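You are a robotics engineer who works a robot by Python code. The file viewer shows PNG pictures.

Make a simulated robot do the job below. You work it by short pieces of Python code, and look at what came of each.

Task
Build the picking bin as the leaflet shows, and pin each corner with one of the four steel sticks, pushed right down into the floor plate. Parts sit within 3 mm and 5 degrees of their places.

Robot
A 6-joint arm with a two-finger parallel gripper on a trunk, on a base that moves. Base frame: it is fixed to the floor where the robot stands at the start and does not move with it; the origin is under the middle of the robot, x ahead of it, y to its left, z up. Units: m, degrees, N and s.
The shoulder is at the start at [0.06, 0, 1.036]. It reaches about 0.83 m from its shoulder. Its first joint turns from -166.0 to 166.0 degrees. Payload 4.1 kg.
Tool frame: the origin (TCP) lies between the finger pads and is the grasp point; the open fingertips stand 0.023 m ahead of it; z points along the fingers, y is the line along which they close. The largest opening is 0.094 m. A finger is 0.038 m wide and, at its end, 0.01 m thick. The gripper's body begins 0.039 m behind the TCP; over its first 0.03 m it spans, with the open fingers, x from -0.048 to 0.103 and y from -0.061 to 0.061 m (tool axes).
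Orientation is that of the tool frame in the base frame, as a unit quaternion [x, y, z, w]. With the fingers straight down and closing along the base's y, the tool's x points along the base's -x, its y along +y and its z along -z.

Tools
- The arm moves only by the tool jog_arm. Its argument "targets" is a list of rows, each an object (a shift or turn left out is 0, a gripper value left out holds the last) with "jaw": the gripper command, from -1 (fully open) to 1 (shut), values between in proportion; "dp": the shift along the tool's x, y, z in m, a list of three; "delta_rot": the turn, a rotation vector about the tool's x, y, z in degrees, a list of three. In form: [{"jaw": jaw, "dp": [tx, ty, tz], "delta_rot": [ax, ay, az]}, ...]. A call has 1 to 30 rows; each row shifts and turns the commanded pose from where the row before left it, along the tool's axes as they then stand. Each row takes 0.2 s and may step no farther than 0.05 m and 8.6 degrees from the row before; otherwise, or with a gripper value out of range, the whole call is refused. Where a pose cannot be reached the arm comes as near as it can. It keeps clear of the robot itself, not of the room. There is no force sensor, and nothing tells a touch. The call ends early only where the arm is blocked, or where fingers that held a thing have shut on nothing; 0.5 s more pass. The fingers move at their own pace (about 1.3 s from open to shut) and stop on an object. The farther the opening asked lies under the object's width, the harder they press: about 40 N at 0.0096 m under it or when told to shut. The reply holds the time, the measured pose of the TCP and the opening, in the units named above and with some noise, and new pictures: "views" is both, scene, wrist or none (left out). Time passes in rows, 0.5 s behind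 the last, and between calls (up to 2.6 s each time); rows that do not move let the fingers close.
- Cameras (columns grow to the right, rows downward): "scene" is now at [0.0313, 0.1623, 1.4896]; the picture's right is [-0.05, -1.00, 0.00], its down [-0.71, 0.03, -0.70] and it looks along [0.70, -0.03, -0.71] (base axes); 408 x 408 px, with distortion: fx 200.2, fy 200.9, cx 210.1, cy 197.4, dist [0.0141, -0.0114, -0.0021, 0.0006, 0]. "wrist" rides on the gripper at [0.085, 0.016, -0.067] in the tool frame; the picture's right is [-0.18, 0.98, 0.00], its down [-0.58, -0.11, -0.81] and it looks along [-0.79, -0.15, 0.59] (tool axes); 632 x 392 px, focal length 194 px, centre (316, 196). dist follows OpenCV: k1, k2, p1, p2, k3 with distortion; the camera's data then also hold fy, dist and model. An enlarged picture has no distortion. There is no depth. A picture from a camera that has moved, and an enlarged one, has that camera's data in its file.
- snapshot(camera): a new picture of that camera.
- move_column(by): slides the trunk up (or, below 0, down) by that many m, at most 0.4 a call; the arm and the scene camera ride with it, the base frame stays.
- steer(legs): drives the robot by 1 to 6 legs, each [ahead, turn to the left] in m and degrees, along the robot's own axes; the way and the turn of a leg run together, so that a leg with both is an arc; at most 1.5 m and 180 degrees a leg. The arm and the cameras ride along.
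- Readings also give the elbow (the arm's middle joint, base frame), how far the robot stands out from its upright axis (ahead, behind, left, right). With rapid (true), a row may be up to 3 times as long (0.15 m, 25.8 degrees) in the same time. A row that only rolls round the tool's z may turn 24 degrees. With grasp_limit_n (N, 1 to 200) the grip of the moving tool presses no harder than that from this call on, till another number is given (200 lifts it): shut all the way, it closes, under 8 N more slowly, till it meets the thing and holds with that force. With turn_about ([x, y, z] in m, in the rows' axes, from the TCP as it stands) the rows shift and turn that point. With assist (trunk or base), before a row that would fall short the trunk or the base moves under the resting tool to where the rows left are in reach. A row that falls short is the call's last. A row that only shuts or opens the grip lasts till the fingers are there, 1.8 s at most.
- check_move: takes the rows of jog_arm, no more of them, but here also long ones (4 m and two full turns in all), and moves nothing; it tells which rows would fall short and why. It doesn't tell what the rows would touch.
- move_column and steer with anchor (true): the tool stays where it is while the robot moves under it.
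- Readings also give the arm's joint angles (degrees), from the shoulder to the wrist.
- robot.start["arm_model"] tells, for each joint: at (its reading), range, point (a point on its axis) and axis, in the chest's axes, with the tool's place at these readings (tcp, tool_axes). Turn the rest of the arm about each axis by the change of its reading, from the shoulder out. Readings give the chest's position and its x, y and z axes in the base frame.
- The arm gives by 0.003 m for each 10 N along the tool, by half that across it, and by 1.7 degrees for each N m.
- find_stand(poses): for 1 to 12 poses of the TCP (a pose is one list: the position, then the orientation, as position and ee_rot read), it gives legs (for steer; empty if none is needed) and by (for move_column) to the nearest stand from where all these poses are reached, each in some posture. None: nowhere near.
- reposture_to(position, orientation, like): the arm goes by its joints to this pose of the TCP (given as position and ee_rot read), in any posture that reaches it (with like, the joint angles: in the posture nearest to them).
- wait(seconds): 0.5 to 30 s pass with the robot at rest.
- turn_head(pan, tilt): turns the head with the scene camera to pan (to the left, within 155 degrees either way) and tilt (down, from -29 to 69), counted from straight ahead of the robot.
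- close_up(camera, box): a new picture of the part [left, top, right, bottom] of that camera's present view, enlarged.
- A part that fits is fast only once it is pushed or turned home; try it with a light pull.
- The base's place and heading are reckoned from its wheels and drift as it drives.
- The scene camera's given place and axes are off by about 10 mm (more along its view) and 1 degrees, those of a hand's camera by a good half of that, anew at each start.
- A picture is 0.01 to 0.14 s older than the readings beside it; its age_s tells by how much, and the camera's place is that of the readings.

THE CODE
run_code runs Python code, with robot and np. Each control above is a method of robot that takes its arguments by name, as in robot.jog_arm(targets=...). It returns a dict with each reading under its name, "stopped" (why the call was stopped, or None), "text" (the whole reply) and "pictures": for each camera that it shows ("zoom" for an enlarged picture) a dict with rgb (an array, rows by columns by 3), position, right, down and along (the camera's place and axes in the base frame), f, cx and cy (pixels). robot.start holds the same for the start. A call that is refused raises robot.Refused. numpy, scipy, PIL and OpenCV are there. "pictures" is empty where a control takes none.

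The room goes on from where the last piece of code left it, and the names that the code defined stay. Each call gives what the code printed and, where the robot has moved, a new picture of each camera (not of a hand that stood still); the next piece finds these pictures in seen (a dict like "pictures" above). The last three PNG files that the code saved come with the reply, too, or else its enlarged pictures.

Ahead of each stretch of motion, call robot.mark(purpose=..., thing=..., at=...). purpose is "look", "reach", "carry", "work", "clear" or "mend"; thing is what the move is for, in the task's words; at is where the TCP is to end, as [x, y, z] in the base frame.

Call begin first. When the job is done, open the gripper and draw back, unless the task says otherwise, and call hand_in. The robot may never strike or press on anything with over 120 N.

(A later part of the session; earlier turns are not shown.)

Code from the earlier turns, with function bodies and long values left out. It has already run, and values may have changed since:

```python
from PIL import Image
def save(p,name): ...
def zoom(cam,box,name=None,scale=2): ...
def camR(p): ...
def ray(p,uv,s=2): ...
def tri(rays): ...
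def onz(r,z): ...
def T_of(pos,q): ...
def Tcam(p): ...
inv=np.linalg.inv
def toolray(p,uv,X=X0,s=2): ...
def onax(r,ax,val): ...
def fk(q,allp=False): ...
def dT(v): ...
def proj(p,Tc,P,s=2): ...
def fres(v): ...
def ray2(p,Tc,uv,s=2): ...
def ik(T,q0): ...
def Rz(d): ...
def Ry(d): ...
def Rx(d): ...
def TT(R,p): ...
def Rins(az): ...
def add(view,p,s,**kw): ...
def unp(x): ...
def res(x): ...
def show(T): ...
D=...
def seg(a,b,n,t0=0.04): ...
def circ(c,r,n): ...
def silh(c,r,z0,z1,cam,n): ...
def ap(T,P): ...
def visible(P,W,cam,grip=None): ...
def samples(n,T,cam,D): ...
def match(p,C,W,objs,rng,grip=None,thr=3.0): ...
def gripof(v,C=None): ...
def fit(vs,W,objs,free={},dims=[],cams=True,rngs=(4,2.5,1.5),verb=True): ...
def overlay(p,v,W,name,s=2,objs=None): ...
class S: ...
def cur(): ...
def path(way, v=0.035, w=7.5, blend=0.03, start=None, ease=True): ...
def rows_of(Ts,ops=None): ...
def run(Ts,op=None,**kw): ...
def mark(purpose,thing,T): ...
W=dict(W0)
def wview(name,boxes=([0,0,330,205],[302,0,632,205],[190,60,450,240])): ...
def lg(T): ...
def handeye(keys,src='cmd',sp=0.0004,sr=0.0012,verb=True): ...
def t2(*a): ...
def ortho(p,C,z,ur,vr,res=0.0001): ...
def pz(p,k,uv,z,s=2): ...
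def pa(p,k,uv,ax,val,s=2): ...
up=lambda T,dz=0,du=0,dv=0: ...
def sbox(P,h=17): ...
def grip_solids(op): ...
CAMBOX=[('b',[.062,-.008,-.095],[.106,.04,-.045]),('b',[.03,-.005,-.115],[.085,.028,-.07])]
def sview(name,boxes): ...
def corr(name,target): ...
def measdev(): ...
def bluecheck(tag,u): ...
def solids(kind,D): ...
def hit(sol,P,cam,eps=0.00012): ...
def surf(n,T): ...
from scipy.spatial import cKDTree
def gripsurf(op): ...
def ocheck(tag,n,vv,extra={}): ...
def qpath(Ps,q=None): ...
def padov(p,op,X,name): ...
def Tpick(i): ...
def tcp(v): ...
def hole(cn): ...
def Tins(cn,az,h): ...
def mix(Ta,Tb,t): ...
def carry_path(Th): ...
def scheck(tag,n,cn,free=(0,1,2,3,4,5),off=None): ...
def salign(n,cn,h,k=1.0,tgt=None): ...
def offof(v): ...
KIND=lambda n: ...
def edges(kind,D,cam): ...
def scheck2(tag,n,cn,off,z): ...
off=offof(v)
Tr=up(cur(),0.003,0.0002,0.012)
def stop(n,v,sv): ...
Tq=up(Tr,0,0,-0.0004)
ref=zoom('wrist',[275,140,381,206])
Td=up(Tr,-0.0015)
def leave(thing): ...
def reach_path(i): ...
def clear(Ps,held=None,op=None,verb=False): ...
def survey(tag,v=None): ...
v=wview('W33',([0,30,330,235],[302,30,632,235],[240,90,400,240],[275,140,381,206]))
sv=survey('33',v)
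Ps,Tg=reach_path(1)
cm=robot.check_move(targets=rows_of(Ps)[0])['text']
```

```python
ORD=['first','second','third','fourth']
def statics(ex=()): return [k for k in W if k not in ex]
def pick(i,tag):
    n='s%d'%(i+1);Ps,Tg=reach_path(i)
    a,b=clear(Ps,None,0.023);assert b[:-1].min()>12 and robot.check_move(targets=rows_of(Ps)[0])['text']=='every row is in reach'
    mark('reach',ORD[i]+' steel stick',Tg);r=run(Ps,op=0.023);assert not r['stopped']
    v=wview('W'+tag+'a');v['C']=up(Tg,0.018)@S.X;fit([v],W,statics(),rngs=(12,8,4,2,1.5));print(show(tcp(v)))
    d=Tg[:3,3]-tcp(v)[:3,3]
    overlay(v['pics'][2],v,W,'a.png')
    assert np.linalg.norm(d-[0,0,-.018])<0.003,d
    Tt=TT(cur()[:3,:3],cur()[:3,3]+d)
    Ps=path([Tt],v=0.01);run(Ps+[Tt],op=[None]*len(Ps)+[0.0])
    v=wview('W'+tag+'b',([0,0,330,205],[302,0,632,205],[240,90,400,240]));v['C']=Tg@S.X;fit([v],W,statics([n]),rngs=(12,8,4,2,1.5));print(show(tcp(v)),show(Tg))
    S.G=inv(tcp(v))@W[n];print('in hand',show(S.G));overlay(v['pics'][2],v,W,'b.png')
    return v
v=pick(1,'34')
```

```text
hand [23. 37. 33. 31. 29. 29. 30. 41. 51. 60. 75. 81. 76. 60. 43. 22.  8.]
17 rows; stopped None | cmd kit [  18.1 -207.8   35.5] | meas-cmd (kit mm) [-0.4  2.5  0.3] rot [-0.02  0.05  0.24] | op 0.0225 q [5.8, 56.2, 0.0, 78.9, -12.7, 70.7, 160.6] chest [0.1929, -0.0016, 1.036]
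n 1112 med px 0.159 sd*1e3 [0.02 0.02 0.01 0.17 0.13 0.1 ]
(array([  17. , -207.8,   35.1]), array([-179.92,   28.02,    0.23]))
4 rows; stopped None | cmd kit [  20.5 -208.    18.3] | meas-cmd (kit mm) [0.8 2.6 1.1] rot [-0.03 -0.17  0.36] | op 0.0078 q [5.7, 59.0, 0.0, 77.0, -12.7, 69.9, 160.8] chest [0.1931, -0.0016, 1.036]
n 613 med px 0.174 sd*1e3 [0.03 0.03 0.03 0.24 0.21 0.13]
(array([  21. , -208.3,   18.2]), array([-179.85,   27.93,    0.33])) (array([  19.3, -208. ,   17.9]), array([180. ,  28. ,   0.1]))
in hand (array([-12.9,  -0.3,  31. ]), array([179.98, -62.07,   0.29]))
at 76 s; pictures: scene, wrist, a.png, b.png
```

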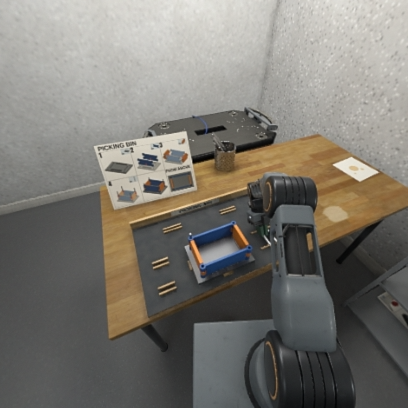

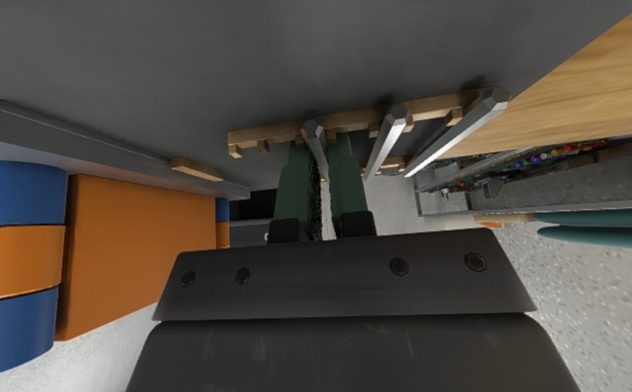

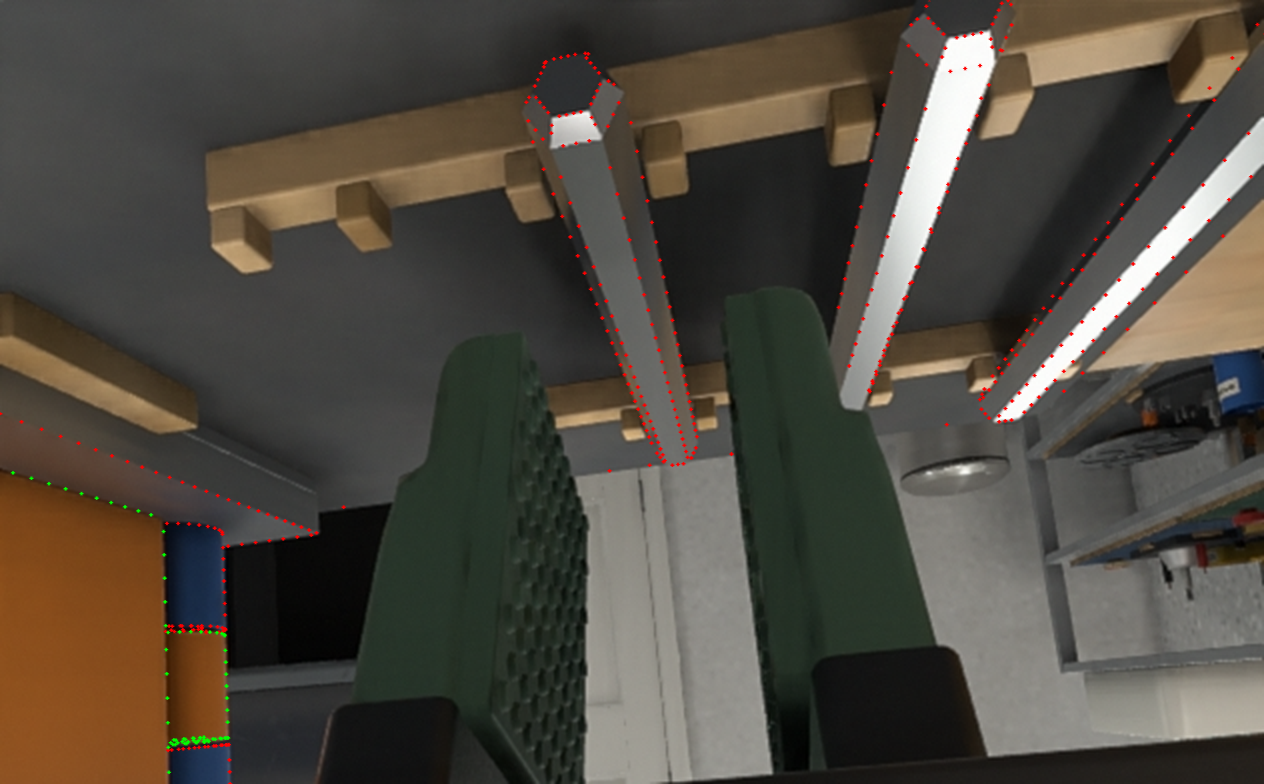

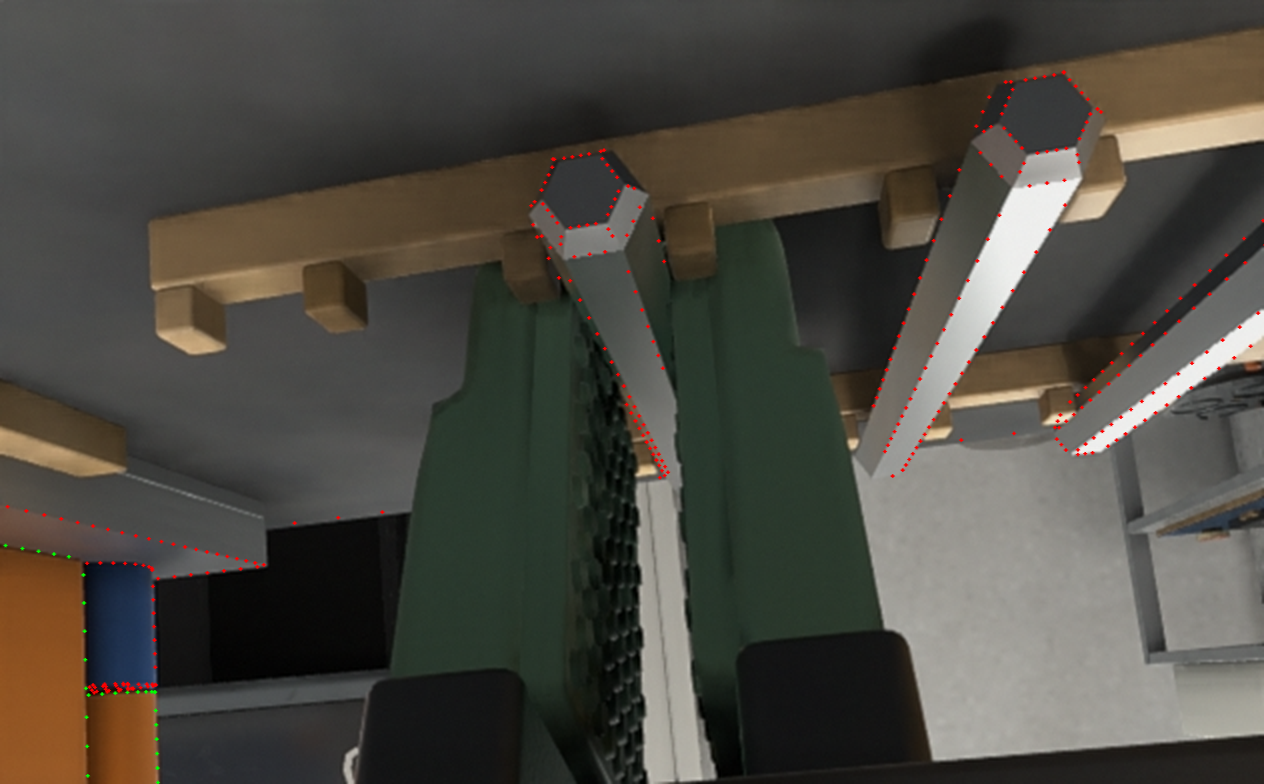

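```python
def scheck(tag,n,cn,free=(0,1,2,3,4,5),off=None):
    h=hole(cn)
    v=wview('W'+tag,([0,30,330,235],[302,30,632,235],[240,90,400,240],[275,140,381,206],[150,0,480,205]))
    if off is not None:v['C']=off@v['C']
    sv=sview('S'+tag,[[176,210,266,300],sbox(h+[0,0,.02]),sbox(h+[0,0,.075]),[130,238,198,306],[140,194,200,254]])
    W[n]=tcp(v)@S.G;oth=[k for k in W if k!=n]
    fit([v],W,oth,rngs=(16,10,6,3),verb=False);fit([v],W,['c','m','p'] if cn[1]=='L' else oth,rngs=(3,1.5));fit([sv],W,['c','m','p'],rngs=(4,2,1.5),verb=False)
    W[n]=tcp(v)@S.G;sv['grip']=(inv(sv['C'])@tcp(v),S.op,CAMBOX)
    print('tcp',show(tcp(v)),'cmd',show(cur()),'hole',np.round(h*1000,1))
    def rep(t):print(t,'tip-hole',np.round((ap(W[n],[0,0,-D['sl']])-h)*1000,2),'lean',np.round(np.degrees(W[n][:2,2]),2))
    rep('by grasp')
    if free:fit([v,sv],W,[n],{n:free},cams=False,rngs=(6,4,2,1.5));rep('by fit');print('in hand',show(inv(tcp(v))@W[n]))
    overlay(v['pics'][2],v,W,'a.png');overlay(sv['pics'][1],sv,W,'b.png',3);overlay(sv['pics'][2],sv,W,'c.png',2)
    return v,sv
def carry(i,cn,az,tag):
    n='s%d'%(i+1);d=Rz(az)@np.array([-0.0024,-0.0002,-0.0003]);off=TT(np.eye(3),d)
    Th=inv(off)@Tins(cn,az,0.005);Ps=carry_path(Th)
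    a,b=clear(Ps+[up(Th,-0.052)],n);Q=qpath(Ps+[up(Th,-0.052)]);print(np.round(Q.min(0)),np.round(Q.max(0)))
    assert a[:-2].min()>12 and b[1:-1].min()>12 and robot.check_move(targets=rows_of(Ps)[0])['text']=='every row is in reach'
    mark('carry',ORD[i]+' steel stick',up(Th,-0.052));r=run(Ps);assert not r['stopped']
    return scheck(tag,n,cn,off=off)
v,sv=carry(1,'NL',90,'35')
```

```text
held [28. 45. 57. 67. 78. 81. 85. 83. 69. 43. 27. 26. 25. 25. 26. 27. 21.  6.  2.]
hand [14. 36. 56. 75. 69. 69. 76. 87. 90. 79. 70. 73. 79. 79. 79. 80. 73. 58.  6.]
[ -1.  21.  78. -13.  65.  18.   0.] [ 13.  57. 128.  63.  74. 161.   0.]
18 rows; stopped None | cmd kit [-60.2  71.7 160.1] | meas-cmd (kit mm) [0.1 1.8 0.4] rot [-0.24  0.02  0.14] | op 0.0078 q [-0.8, 25.1, 0.0, 128.6, 60.6, 73.1, 25.6] chest [0.1931, -0.0016, 1.036]
n 684 med px 0.086 sd*1e3 [0.05 0.05 0.06 0.19 0.19 0.08]
tcp (array([-60.1,  71. , 159.6]), array([178.91, -61.94,  90.86])) cmd (array([-60.2,  71.7, 160.1]), array([179.5 , -62.07,  90.44])) hole [-60.2  90.7  73.8]
by grasp tip-hole [0.36 1.46 4.81] lean [-0.28  0.13]
n 613 med px 0.13 sd*1e3 [0.01 0.01 0.02 0.22 0.22 1.88]
by fit tip-hole [0.79 0.9  4.56] lean [-0.44  0.39]
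in hand (array([-13.3,  -0. ,  30.8]), array([-179.85,  -62.33,   -0.08]))
at 81 s; pictures: scene, wrist, a.png, b.png, c.png
```

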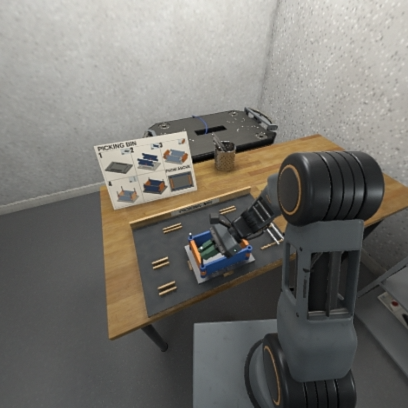

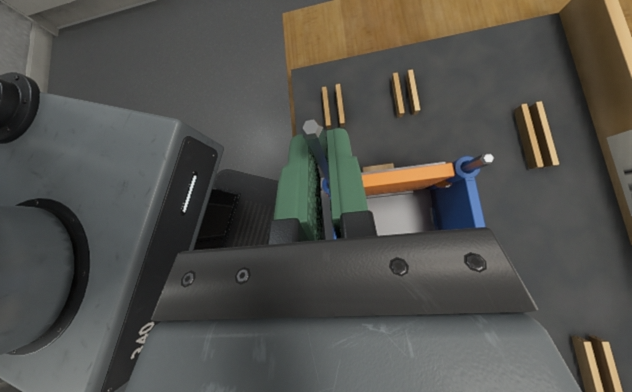

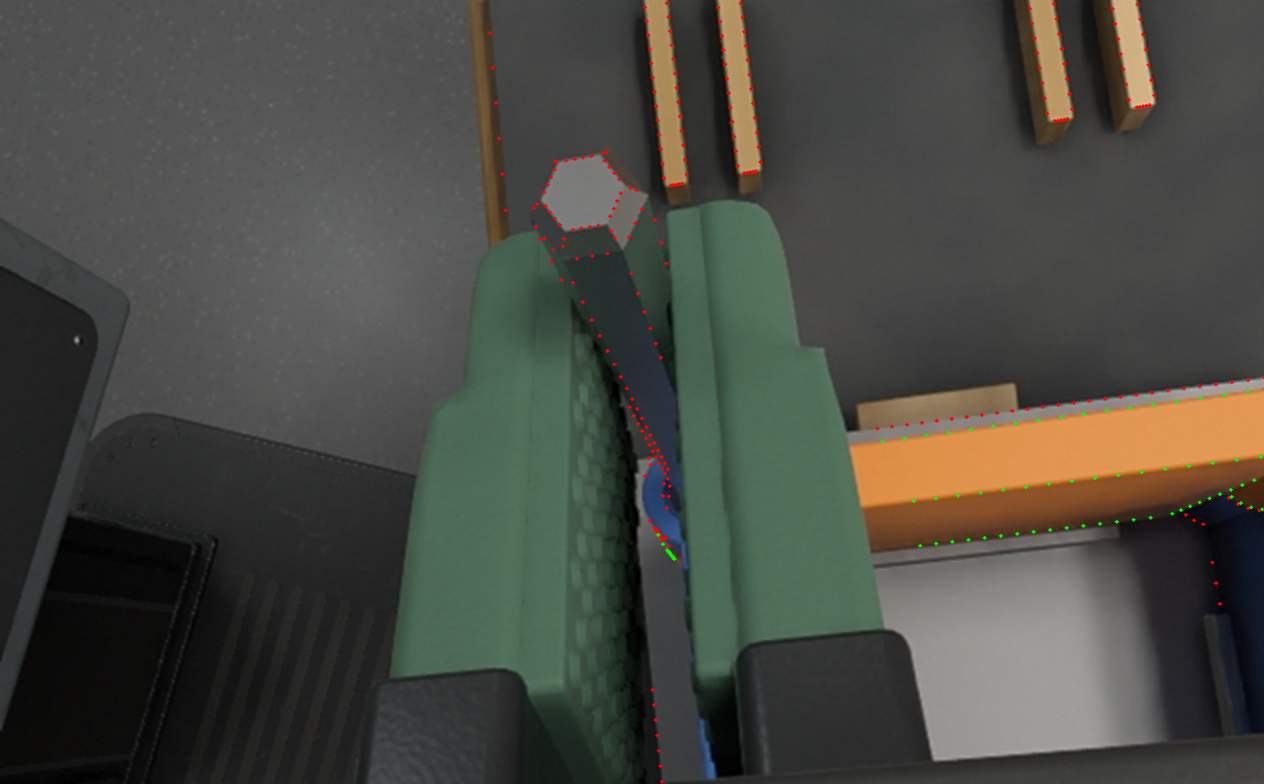

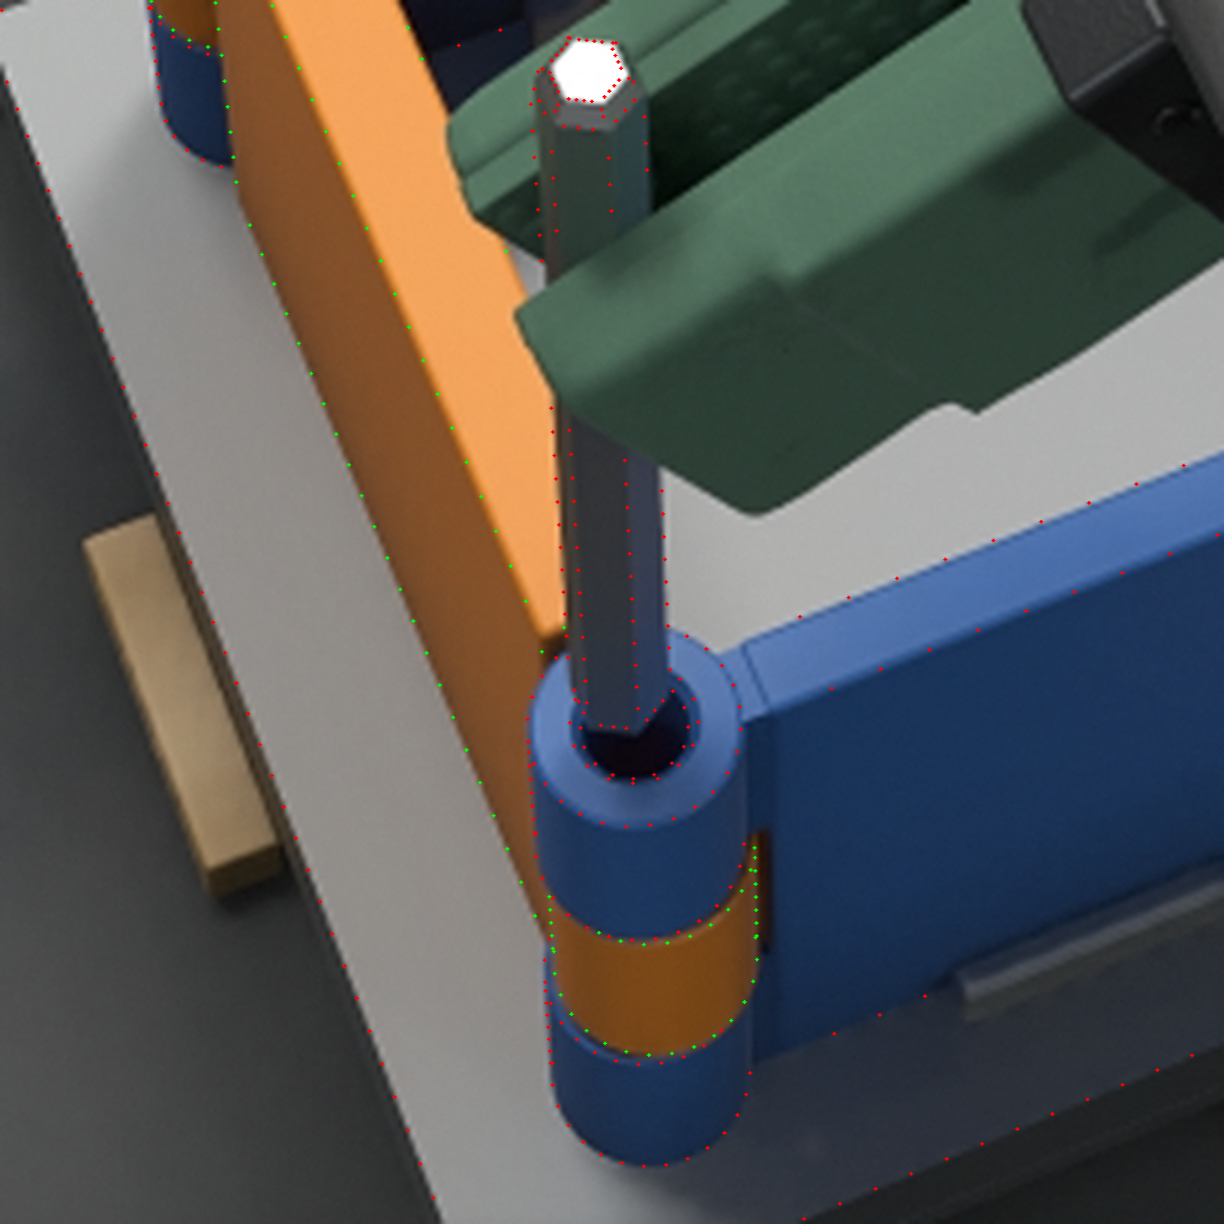

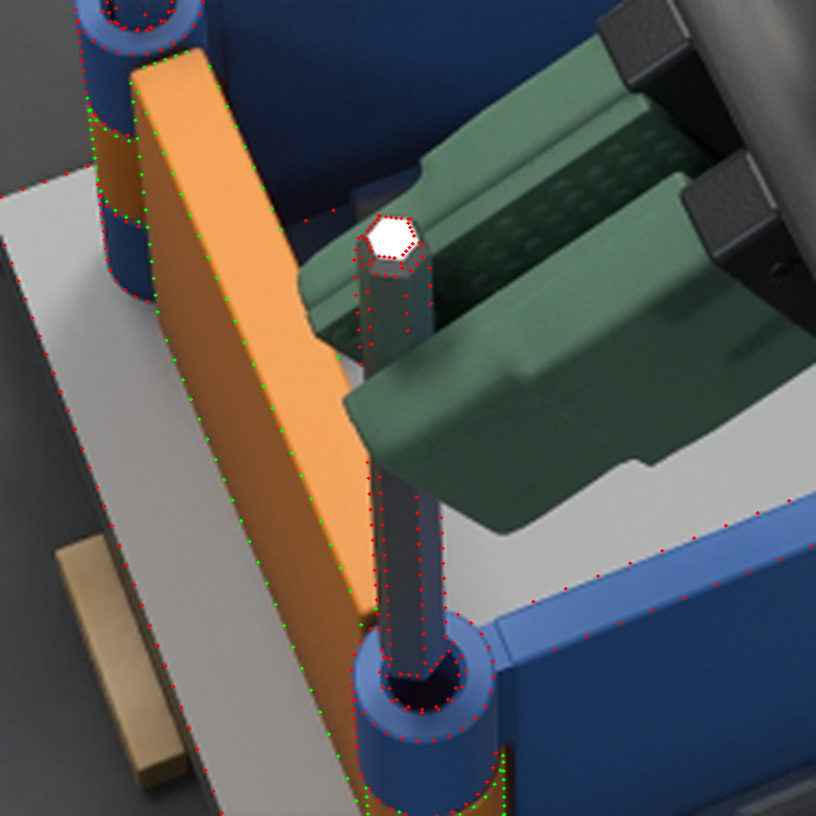

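```python
def feed(i,cn,v,tag,gain=0.7):
    n='s%d'%(i+1);S.G=inv(tcp(v))@W[n];off=offof(v)
    tip=ap(W[n],[0,0,-D['sl']]);h=hole(cn);nom=np.array([np.sign(h[0])*.06,np.sign(h[1])*.09,h[2]]);t=.5*h+.5*nom
    t[:2]=tip[:2]+gain*(t[:2]-tip[:2])
    Ta=salign(n,cn,0.0005,0.5,t);zt=(off@Ta)[2,3];depth=zt-0.106
    mark('work',ORD[i]+' steel stick',up(Ta,-depth));d0=measdev()
    r=run([up(Ta,0.002),Ta,up(Ta,-.003)]+path([up(Ta,-0.032)],start=up(Ta,-.003),v=0.007))
    if (measdev()-d0)[2]<0.003 and not r['stopped']:run(path([up(Ta,-depth)],v=0.008))
    else:print('RESISTS')
    return scheck(tag,n,cn,off=off)
v,sv=feed(1,'NL',v,'36')
```

```text
9 rows; stopped None | cmd kit [-60.4  70.6 124. ] | meas-cmd (kit mm) [0.  2.1 0.7] rot [-0.35 -0.14  0.17] | op 0.0078 q [-0.4, 31.5, 0.0, 127.7, 61.9, 70.6, 20.4] chest [0.1932, -0.0016, 1.036]
4 rows; stopped None | cmd kit [-60.4  70.6 106.4] | meas-cmd (kit mm) [0.3 2.1 0.4] rot [-0.37 -0.23  0.31] | op 0.0078 q [-0.4, 34.7, 0.0, 127.1, 62.7, 69.4, 18.0] chest [0.1931, -0.0016, 1.036]
n 478 med px 0.095 sd*1e3 [0.06 0.05 0.06 0.21 0.22 0.13]
tcp (array([-61. ,  68.2, 105.2]), array([178.93, -61.92,  90.83])) cmd (array([-60.4,  70.6, 106.4]), array([179.96, -62.27,  90.03])) hole [-60.2  90.7  73.8]
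by grasp tip-hole [ -0.11  -1.88 -49.84] lean [-0.43  0.4 ]
n 415 med px 0.201 sd*1e3 [0.09 0.05 0.03 0.99 1.79 4.6 ]
by fit tip-hole [ -2.28  -2.41 -49.79] lean [0.69 0.66]
in hand (array([-13.4,  -1.1,  30.6]), array([-176.39,  -62.53,   -2.73]))
at 84 s; pictures: scene, wrist, a.png, b.png, c.png
```

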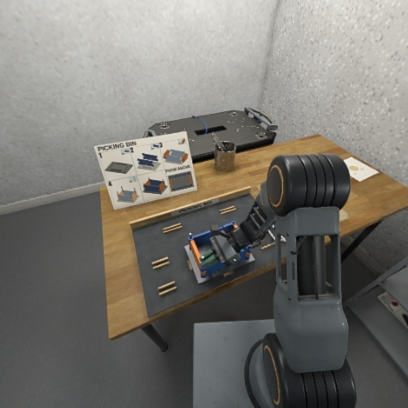

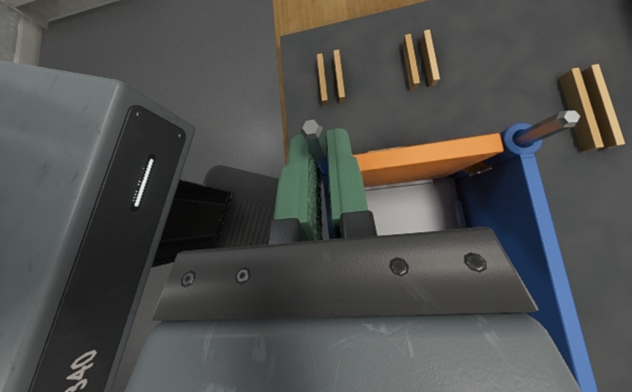

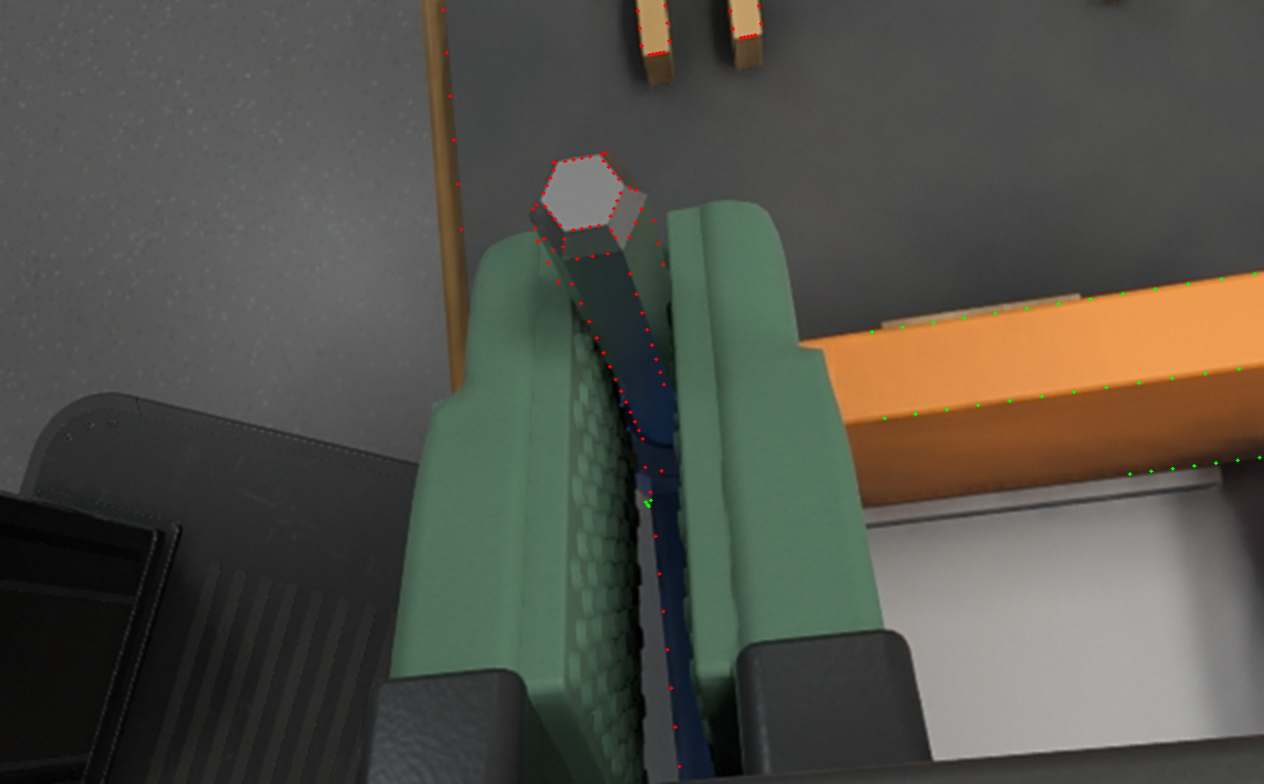

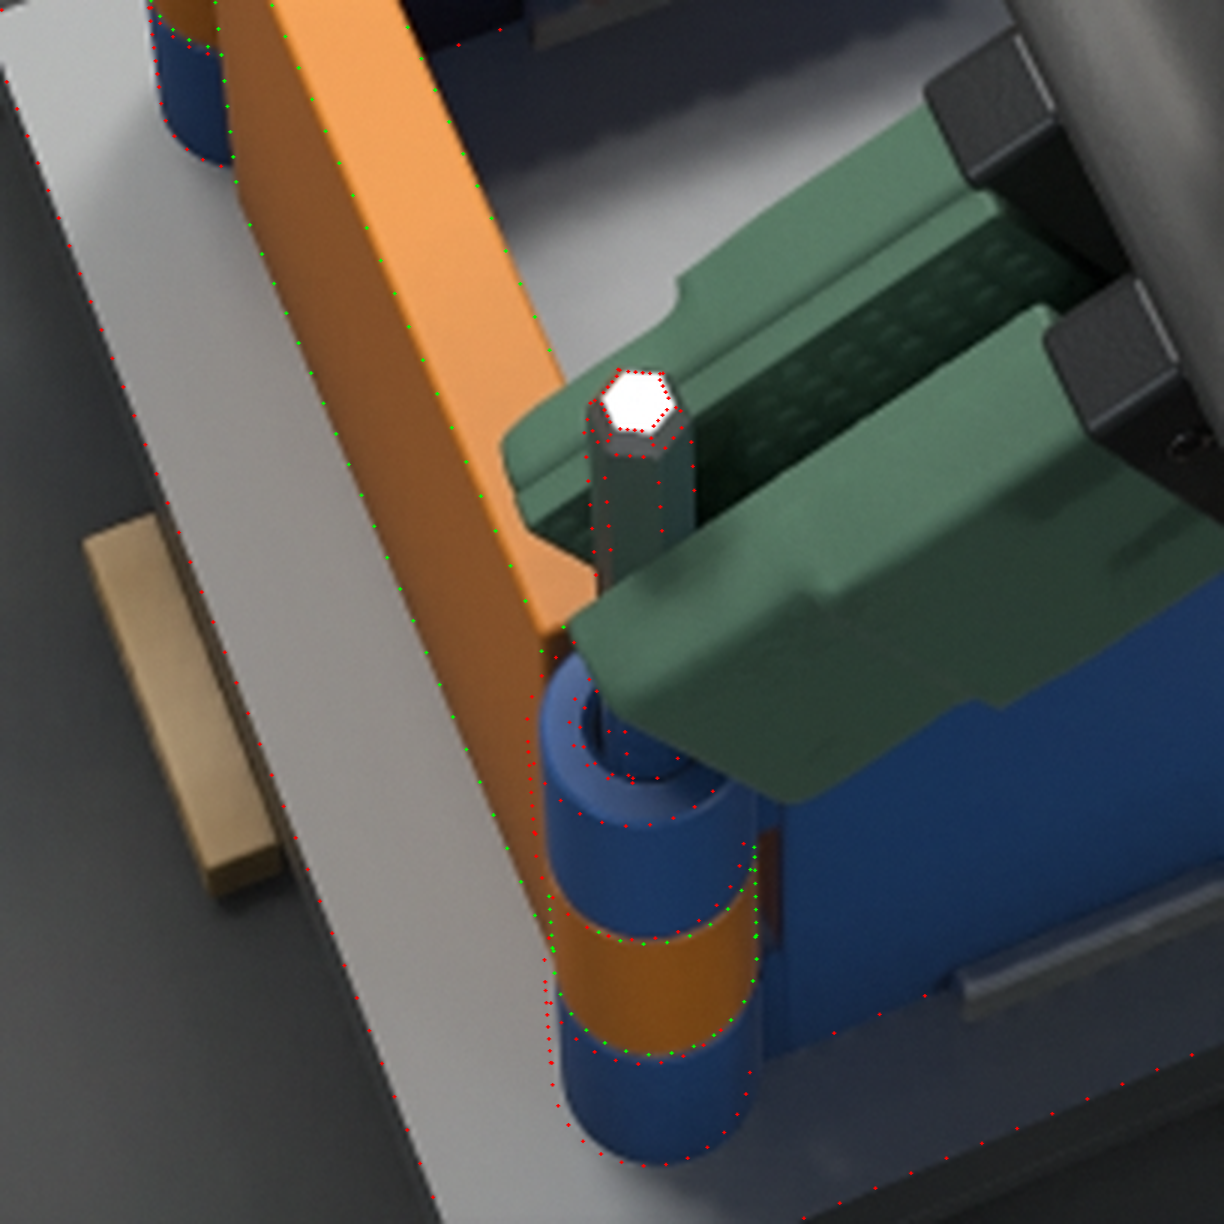

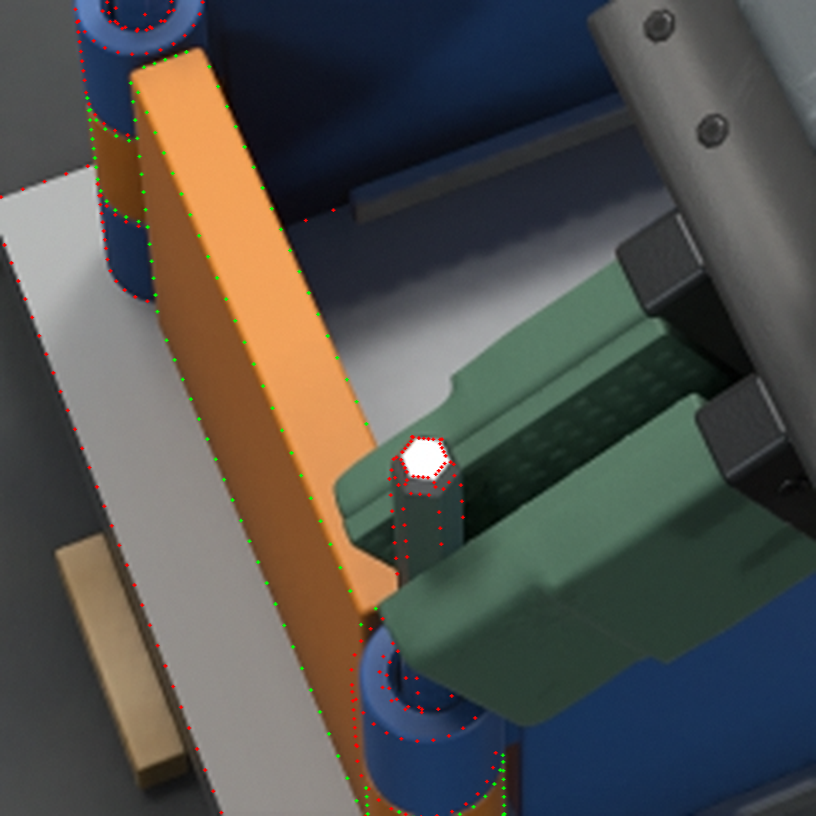

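```python
def ease(i,cn,v,tag):
    n='s%d'%(i+1);off=offof(v);W[n]=tcp(v)@S.G
    p=ap(W[n],[0,0,-0.03]);nom=np.array([np.sign(p[0])*.06,np.sign(p[1])*.09]);d=0.6*(nom-p[:2]);print('nudge',d*1000)
    Tb=up(cur(),0,*d)
    run([Tb,Tb],op=[None,0.018])
    v,sv=scheck2(tag,n,cn,off,0.045);stop(n,v,sv);return v,sv
v,sv=ease(1,'NL',v,'37')
```

```text
nudge [0.3182 0.6306]
2 rows; stopped None | cmd kit [-60.1  71.2 106.4] | meas-cmd (kit mm) [-1.   2.9  0.6] rot [-0.35 -0.14  0.17] | op 0.0175 q [-0.6, 34.7, 0.0, 127.1, 62.8, 69.3, 18.0] chest [0.1931, -0.0016, 1.036]
n 349 med px 0.092 sd*1e3 [0.05 0.06 0.07 0.25 0.21 0.1 ]
tcp (array([-60.5,  69.2, 105.1]), array([178.91, -61.91,  90.84]))
s2 top [-60.5  89.4 100. ]
at 85 s; pictures: scene, wrist, a.png, b.png, c.png
```

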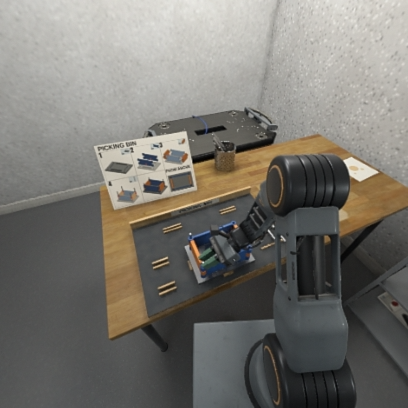

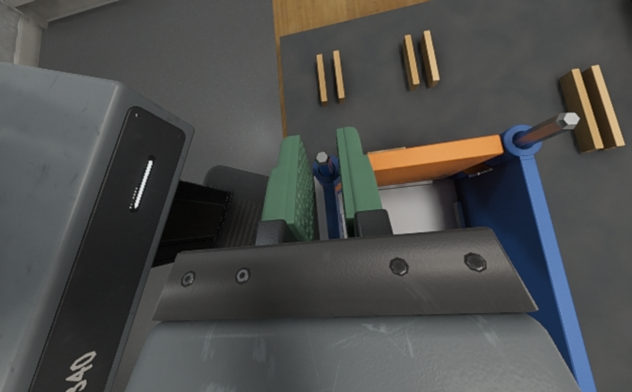

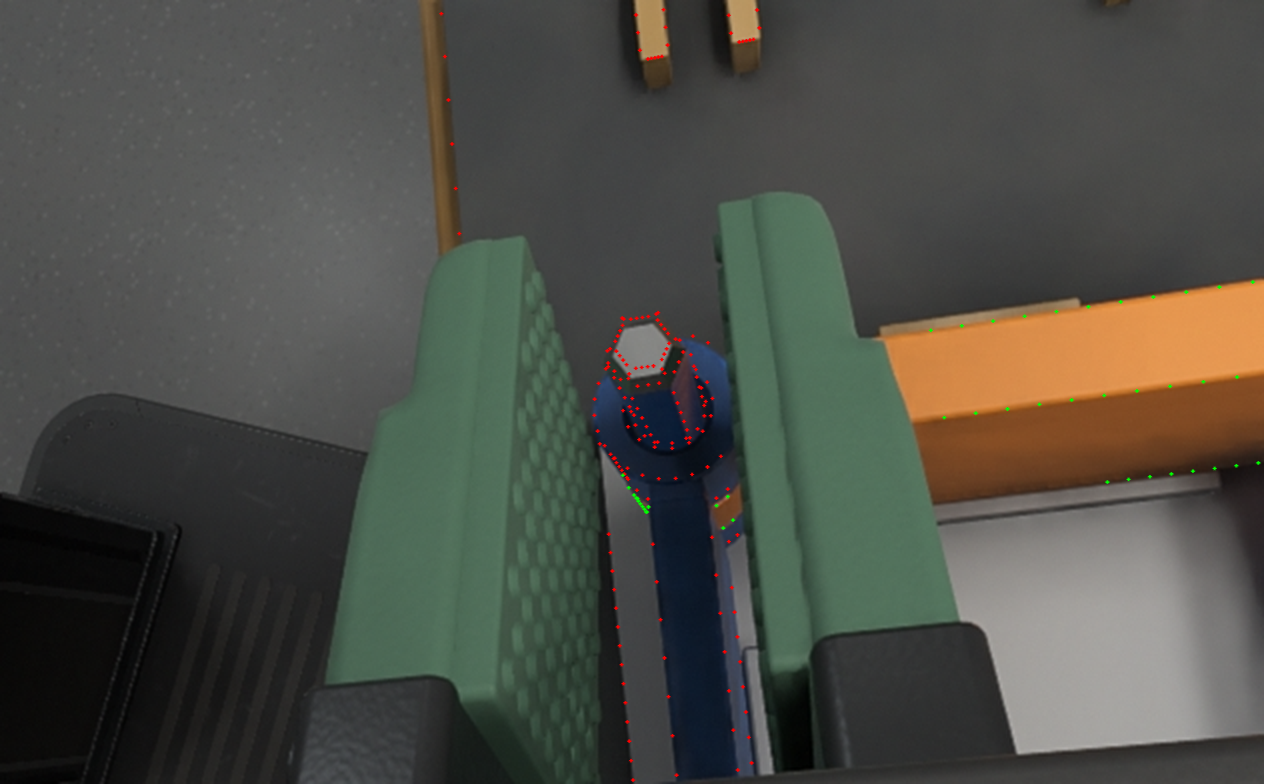

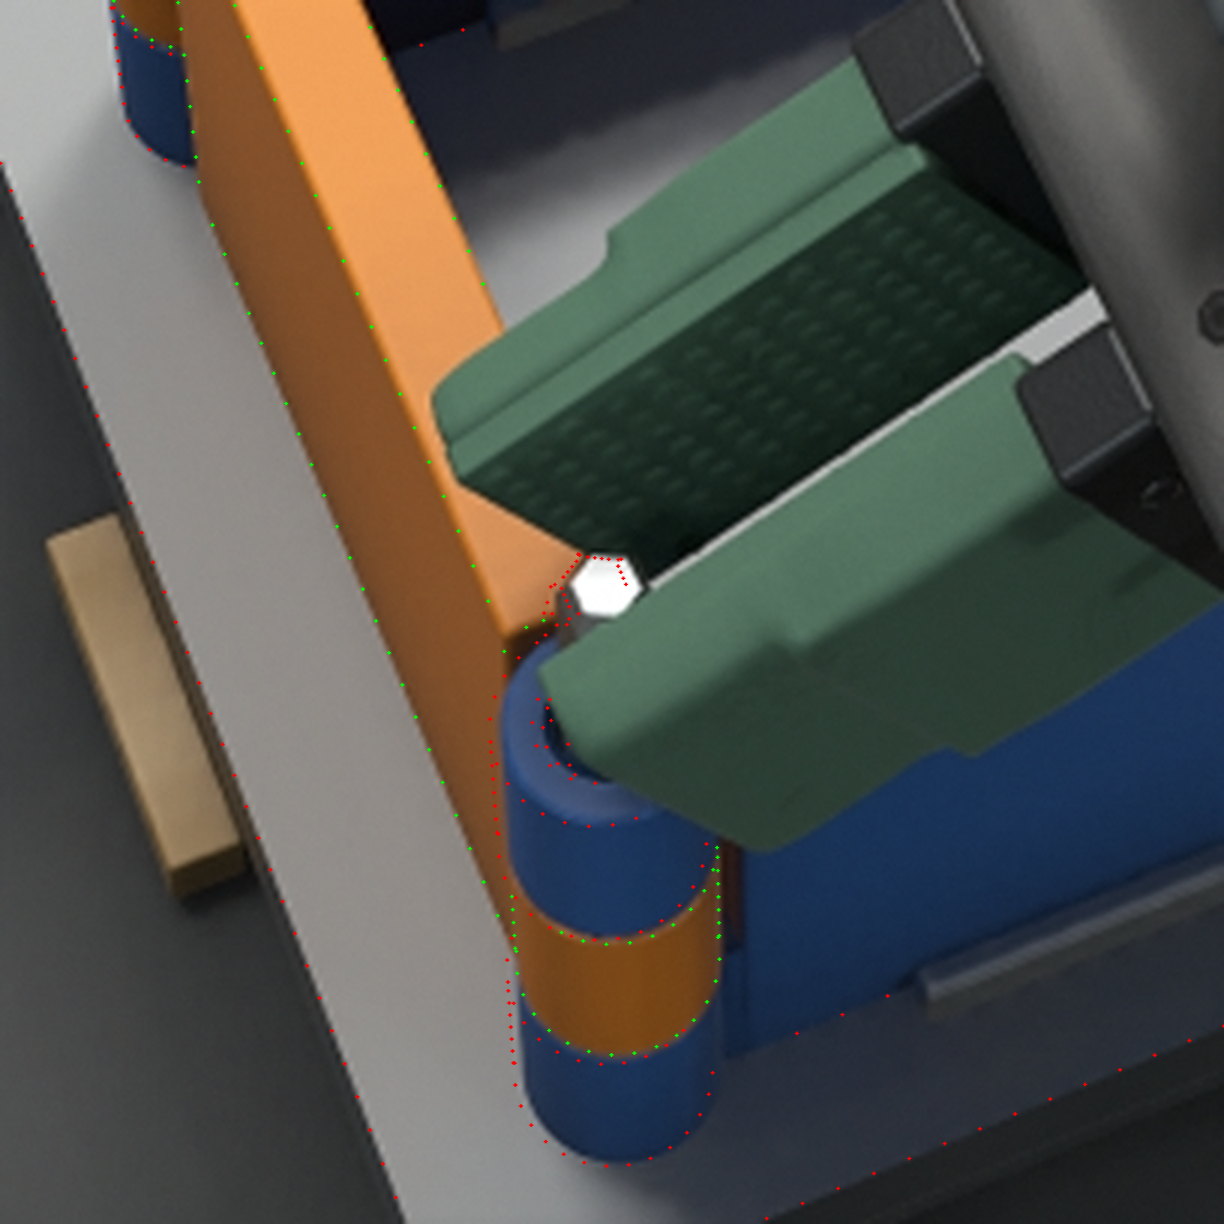

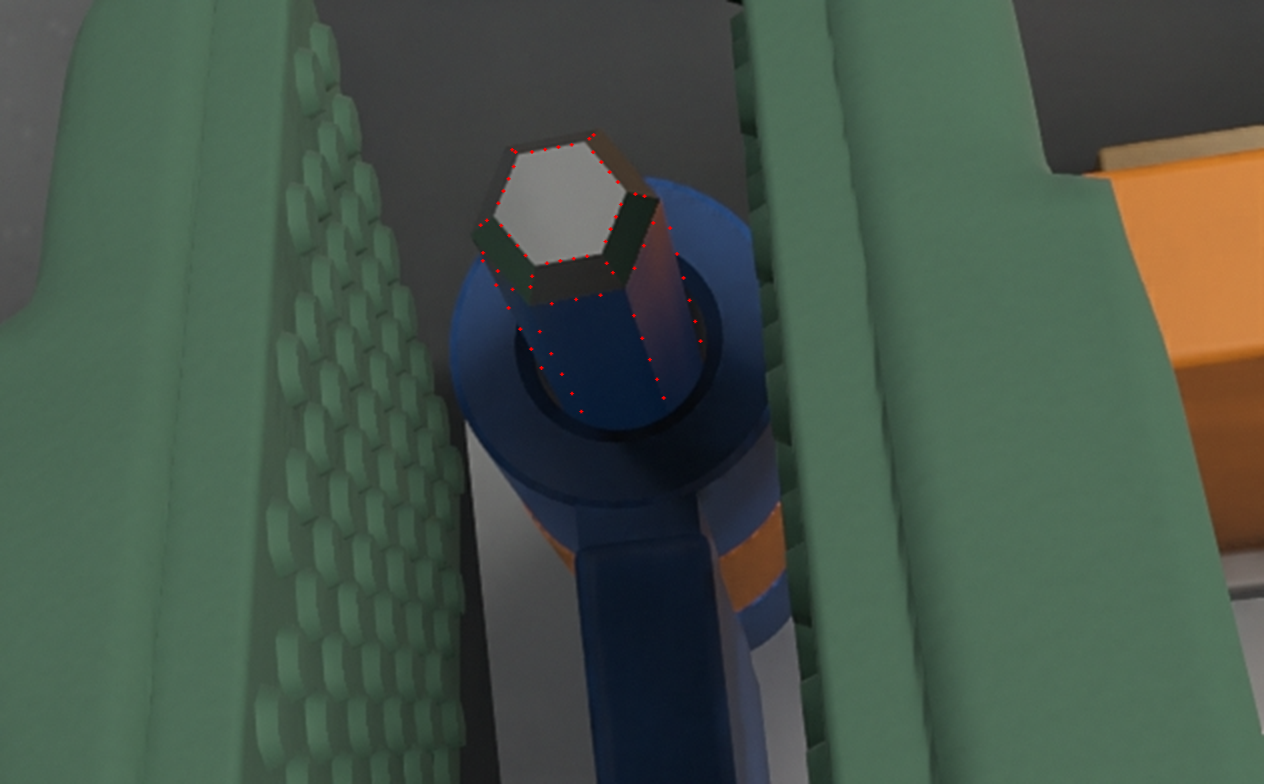

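```python
def press_leave(i,v,tag):
    c=cur();f=c[:3,2].copy();f[2]=0;f/=np.linalg.norm(f);off=offof(v)
    fw=lambda T,d,dz=0:up(T,dz,f[0]*d,f[1]*d)
    Tr=fw(c,0.012,0.003)
    mark('work',ORD[i]+' steel stick',up(Tr,-0.001))
    run([fw(Tr,-0.005),Tr,Tr,up(Tr,-0.002),up(Tr,-0.004)],op=[None,None,0.0,0.0,0.0])
    T=fw(Tr,-0.012,0.035);mark('clear',ORD[i]+' steel stick',T);Tn=up(Tr,-0.001)
    run([Tn,Tn,fw(Tr,-0.004,0.012),T],op=[0.0,0.023,0.023,0.023])
    v=wview('W'+tag,([0,30,330,235],[302,30,632,235],[240,90,400,240],[275,140,381,206],[150,0,480,205]));v['C']=off@v['C']
    fit([v],W,list(W),rngs=(10,6,3),verb=False);fit([v],W,['c','m','p'],rngs=(3,1.5));print(show(tcp(v)))
    sv=survey(tag,v);stop('s%d'%(i+1),v,sv);overlay(sv['pics'][0],sv,W,'a.png',3)
    return v,sv
v,sv=press_leave(1,v,'38')
Ps,Tg=reach_path(2);clear(Ps,None,0.023)
```

```text
5 rows; stopped None | cmd kit [-60.1  83.2 105.4] | meas-cmd (kit mm) [-1.5  0.6  4.2] rot [ 0.28 -0.33  0.13] | op 0.0076 q [-2.2, 34.2, 0.0, 127.7, 64.5, 69.3, 18.0] chest [0.1925, -0.0018, 1.0362]
4 rows; stopped None | cmd kit [-60.1  71.2 144.4] | meas-cmd (kit mm) [-0.9  0.6  1.3] rot [-0.22 -0.05  0.15] | op 0.0226 q [-0.3, 27.8, 0.0, 128.2, 60.8, 72.1, 23.5] chest [0.1932, -0.0015, 1.036]
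n 700 med px 0.098 sd*1e3 [0.06 0.05 0.07 0.22 0.21 0.08]
(array([-60.8,  67.6, 144. ]), array([179.25, -61.91,  90.52]))
b1 (array([60.2,  0.6,  0.2]), array([0.  , 0.  , 0.44]))
b2 (array([-60.6,  -0.5,   0.2]), array([-0.08,  0.04, -0.06]))
o1 (array([  0.1, -89.7,   0.2]), array([  0.  ,   0.  , -90.16]))
o2 (array([-0.5, 90.1,  0.2]), array([ 0. ,  0. , 90.5]))
s2 top [-60.3  89.4  99.9]
hand [ 24.  41.  41.  41.  38.  30.  41.  54.  63.  81. 103.  92.  76.  60.  43.  22.   8.]
at 88 s; pictures: scene, wrist, c.png, a.png
```

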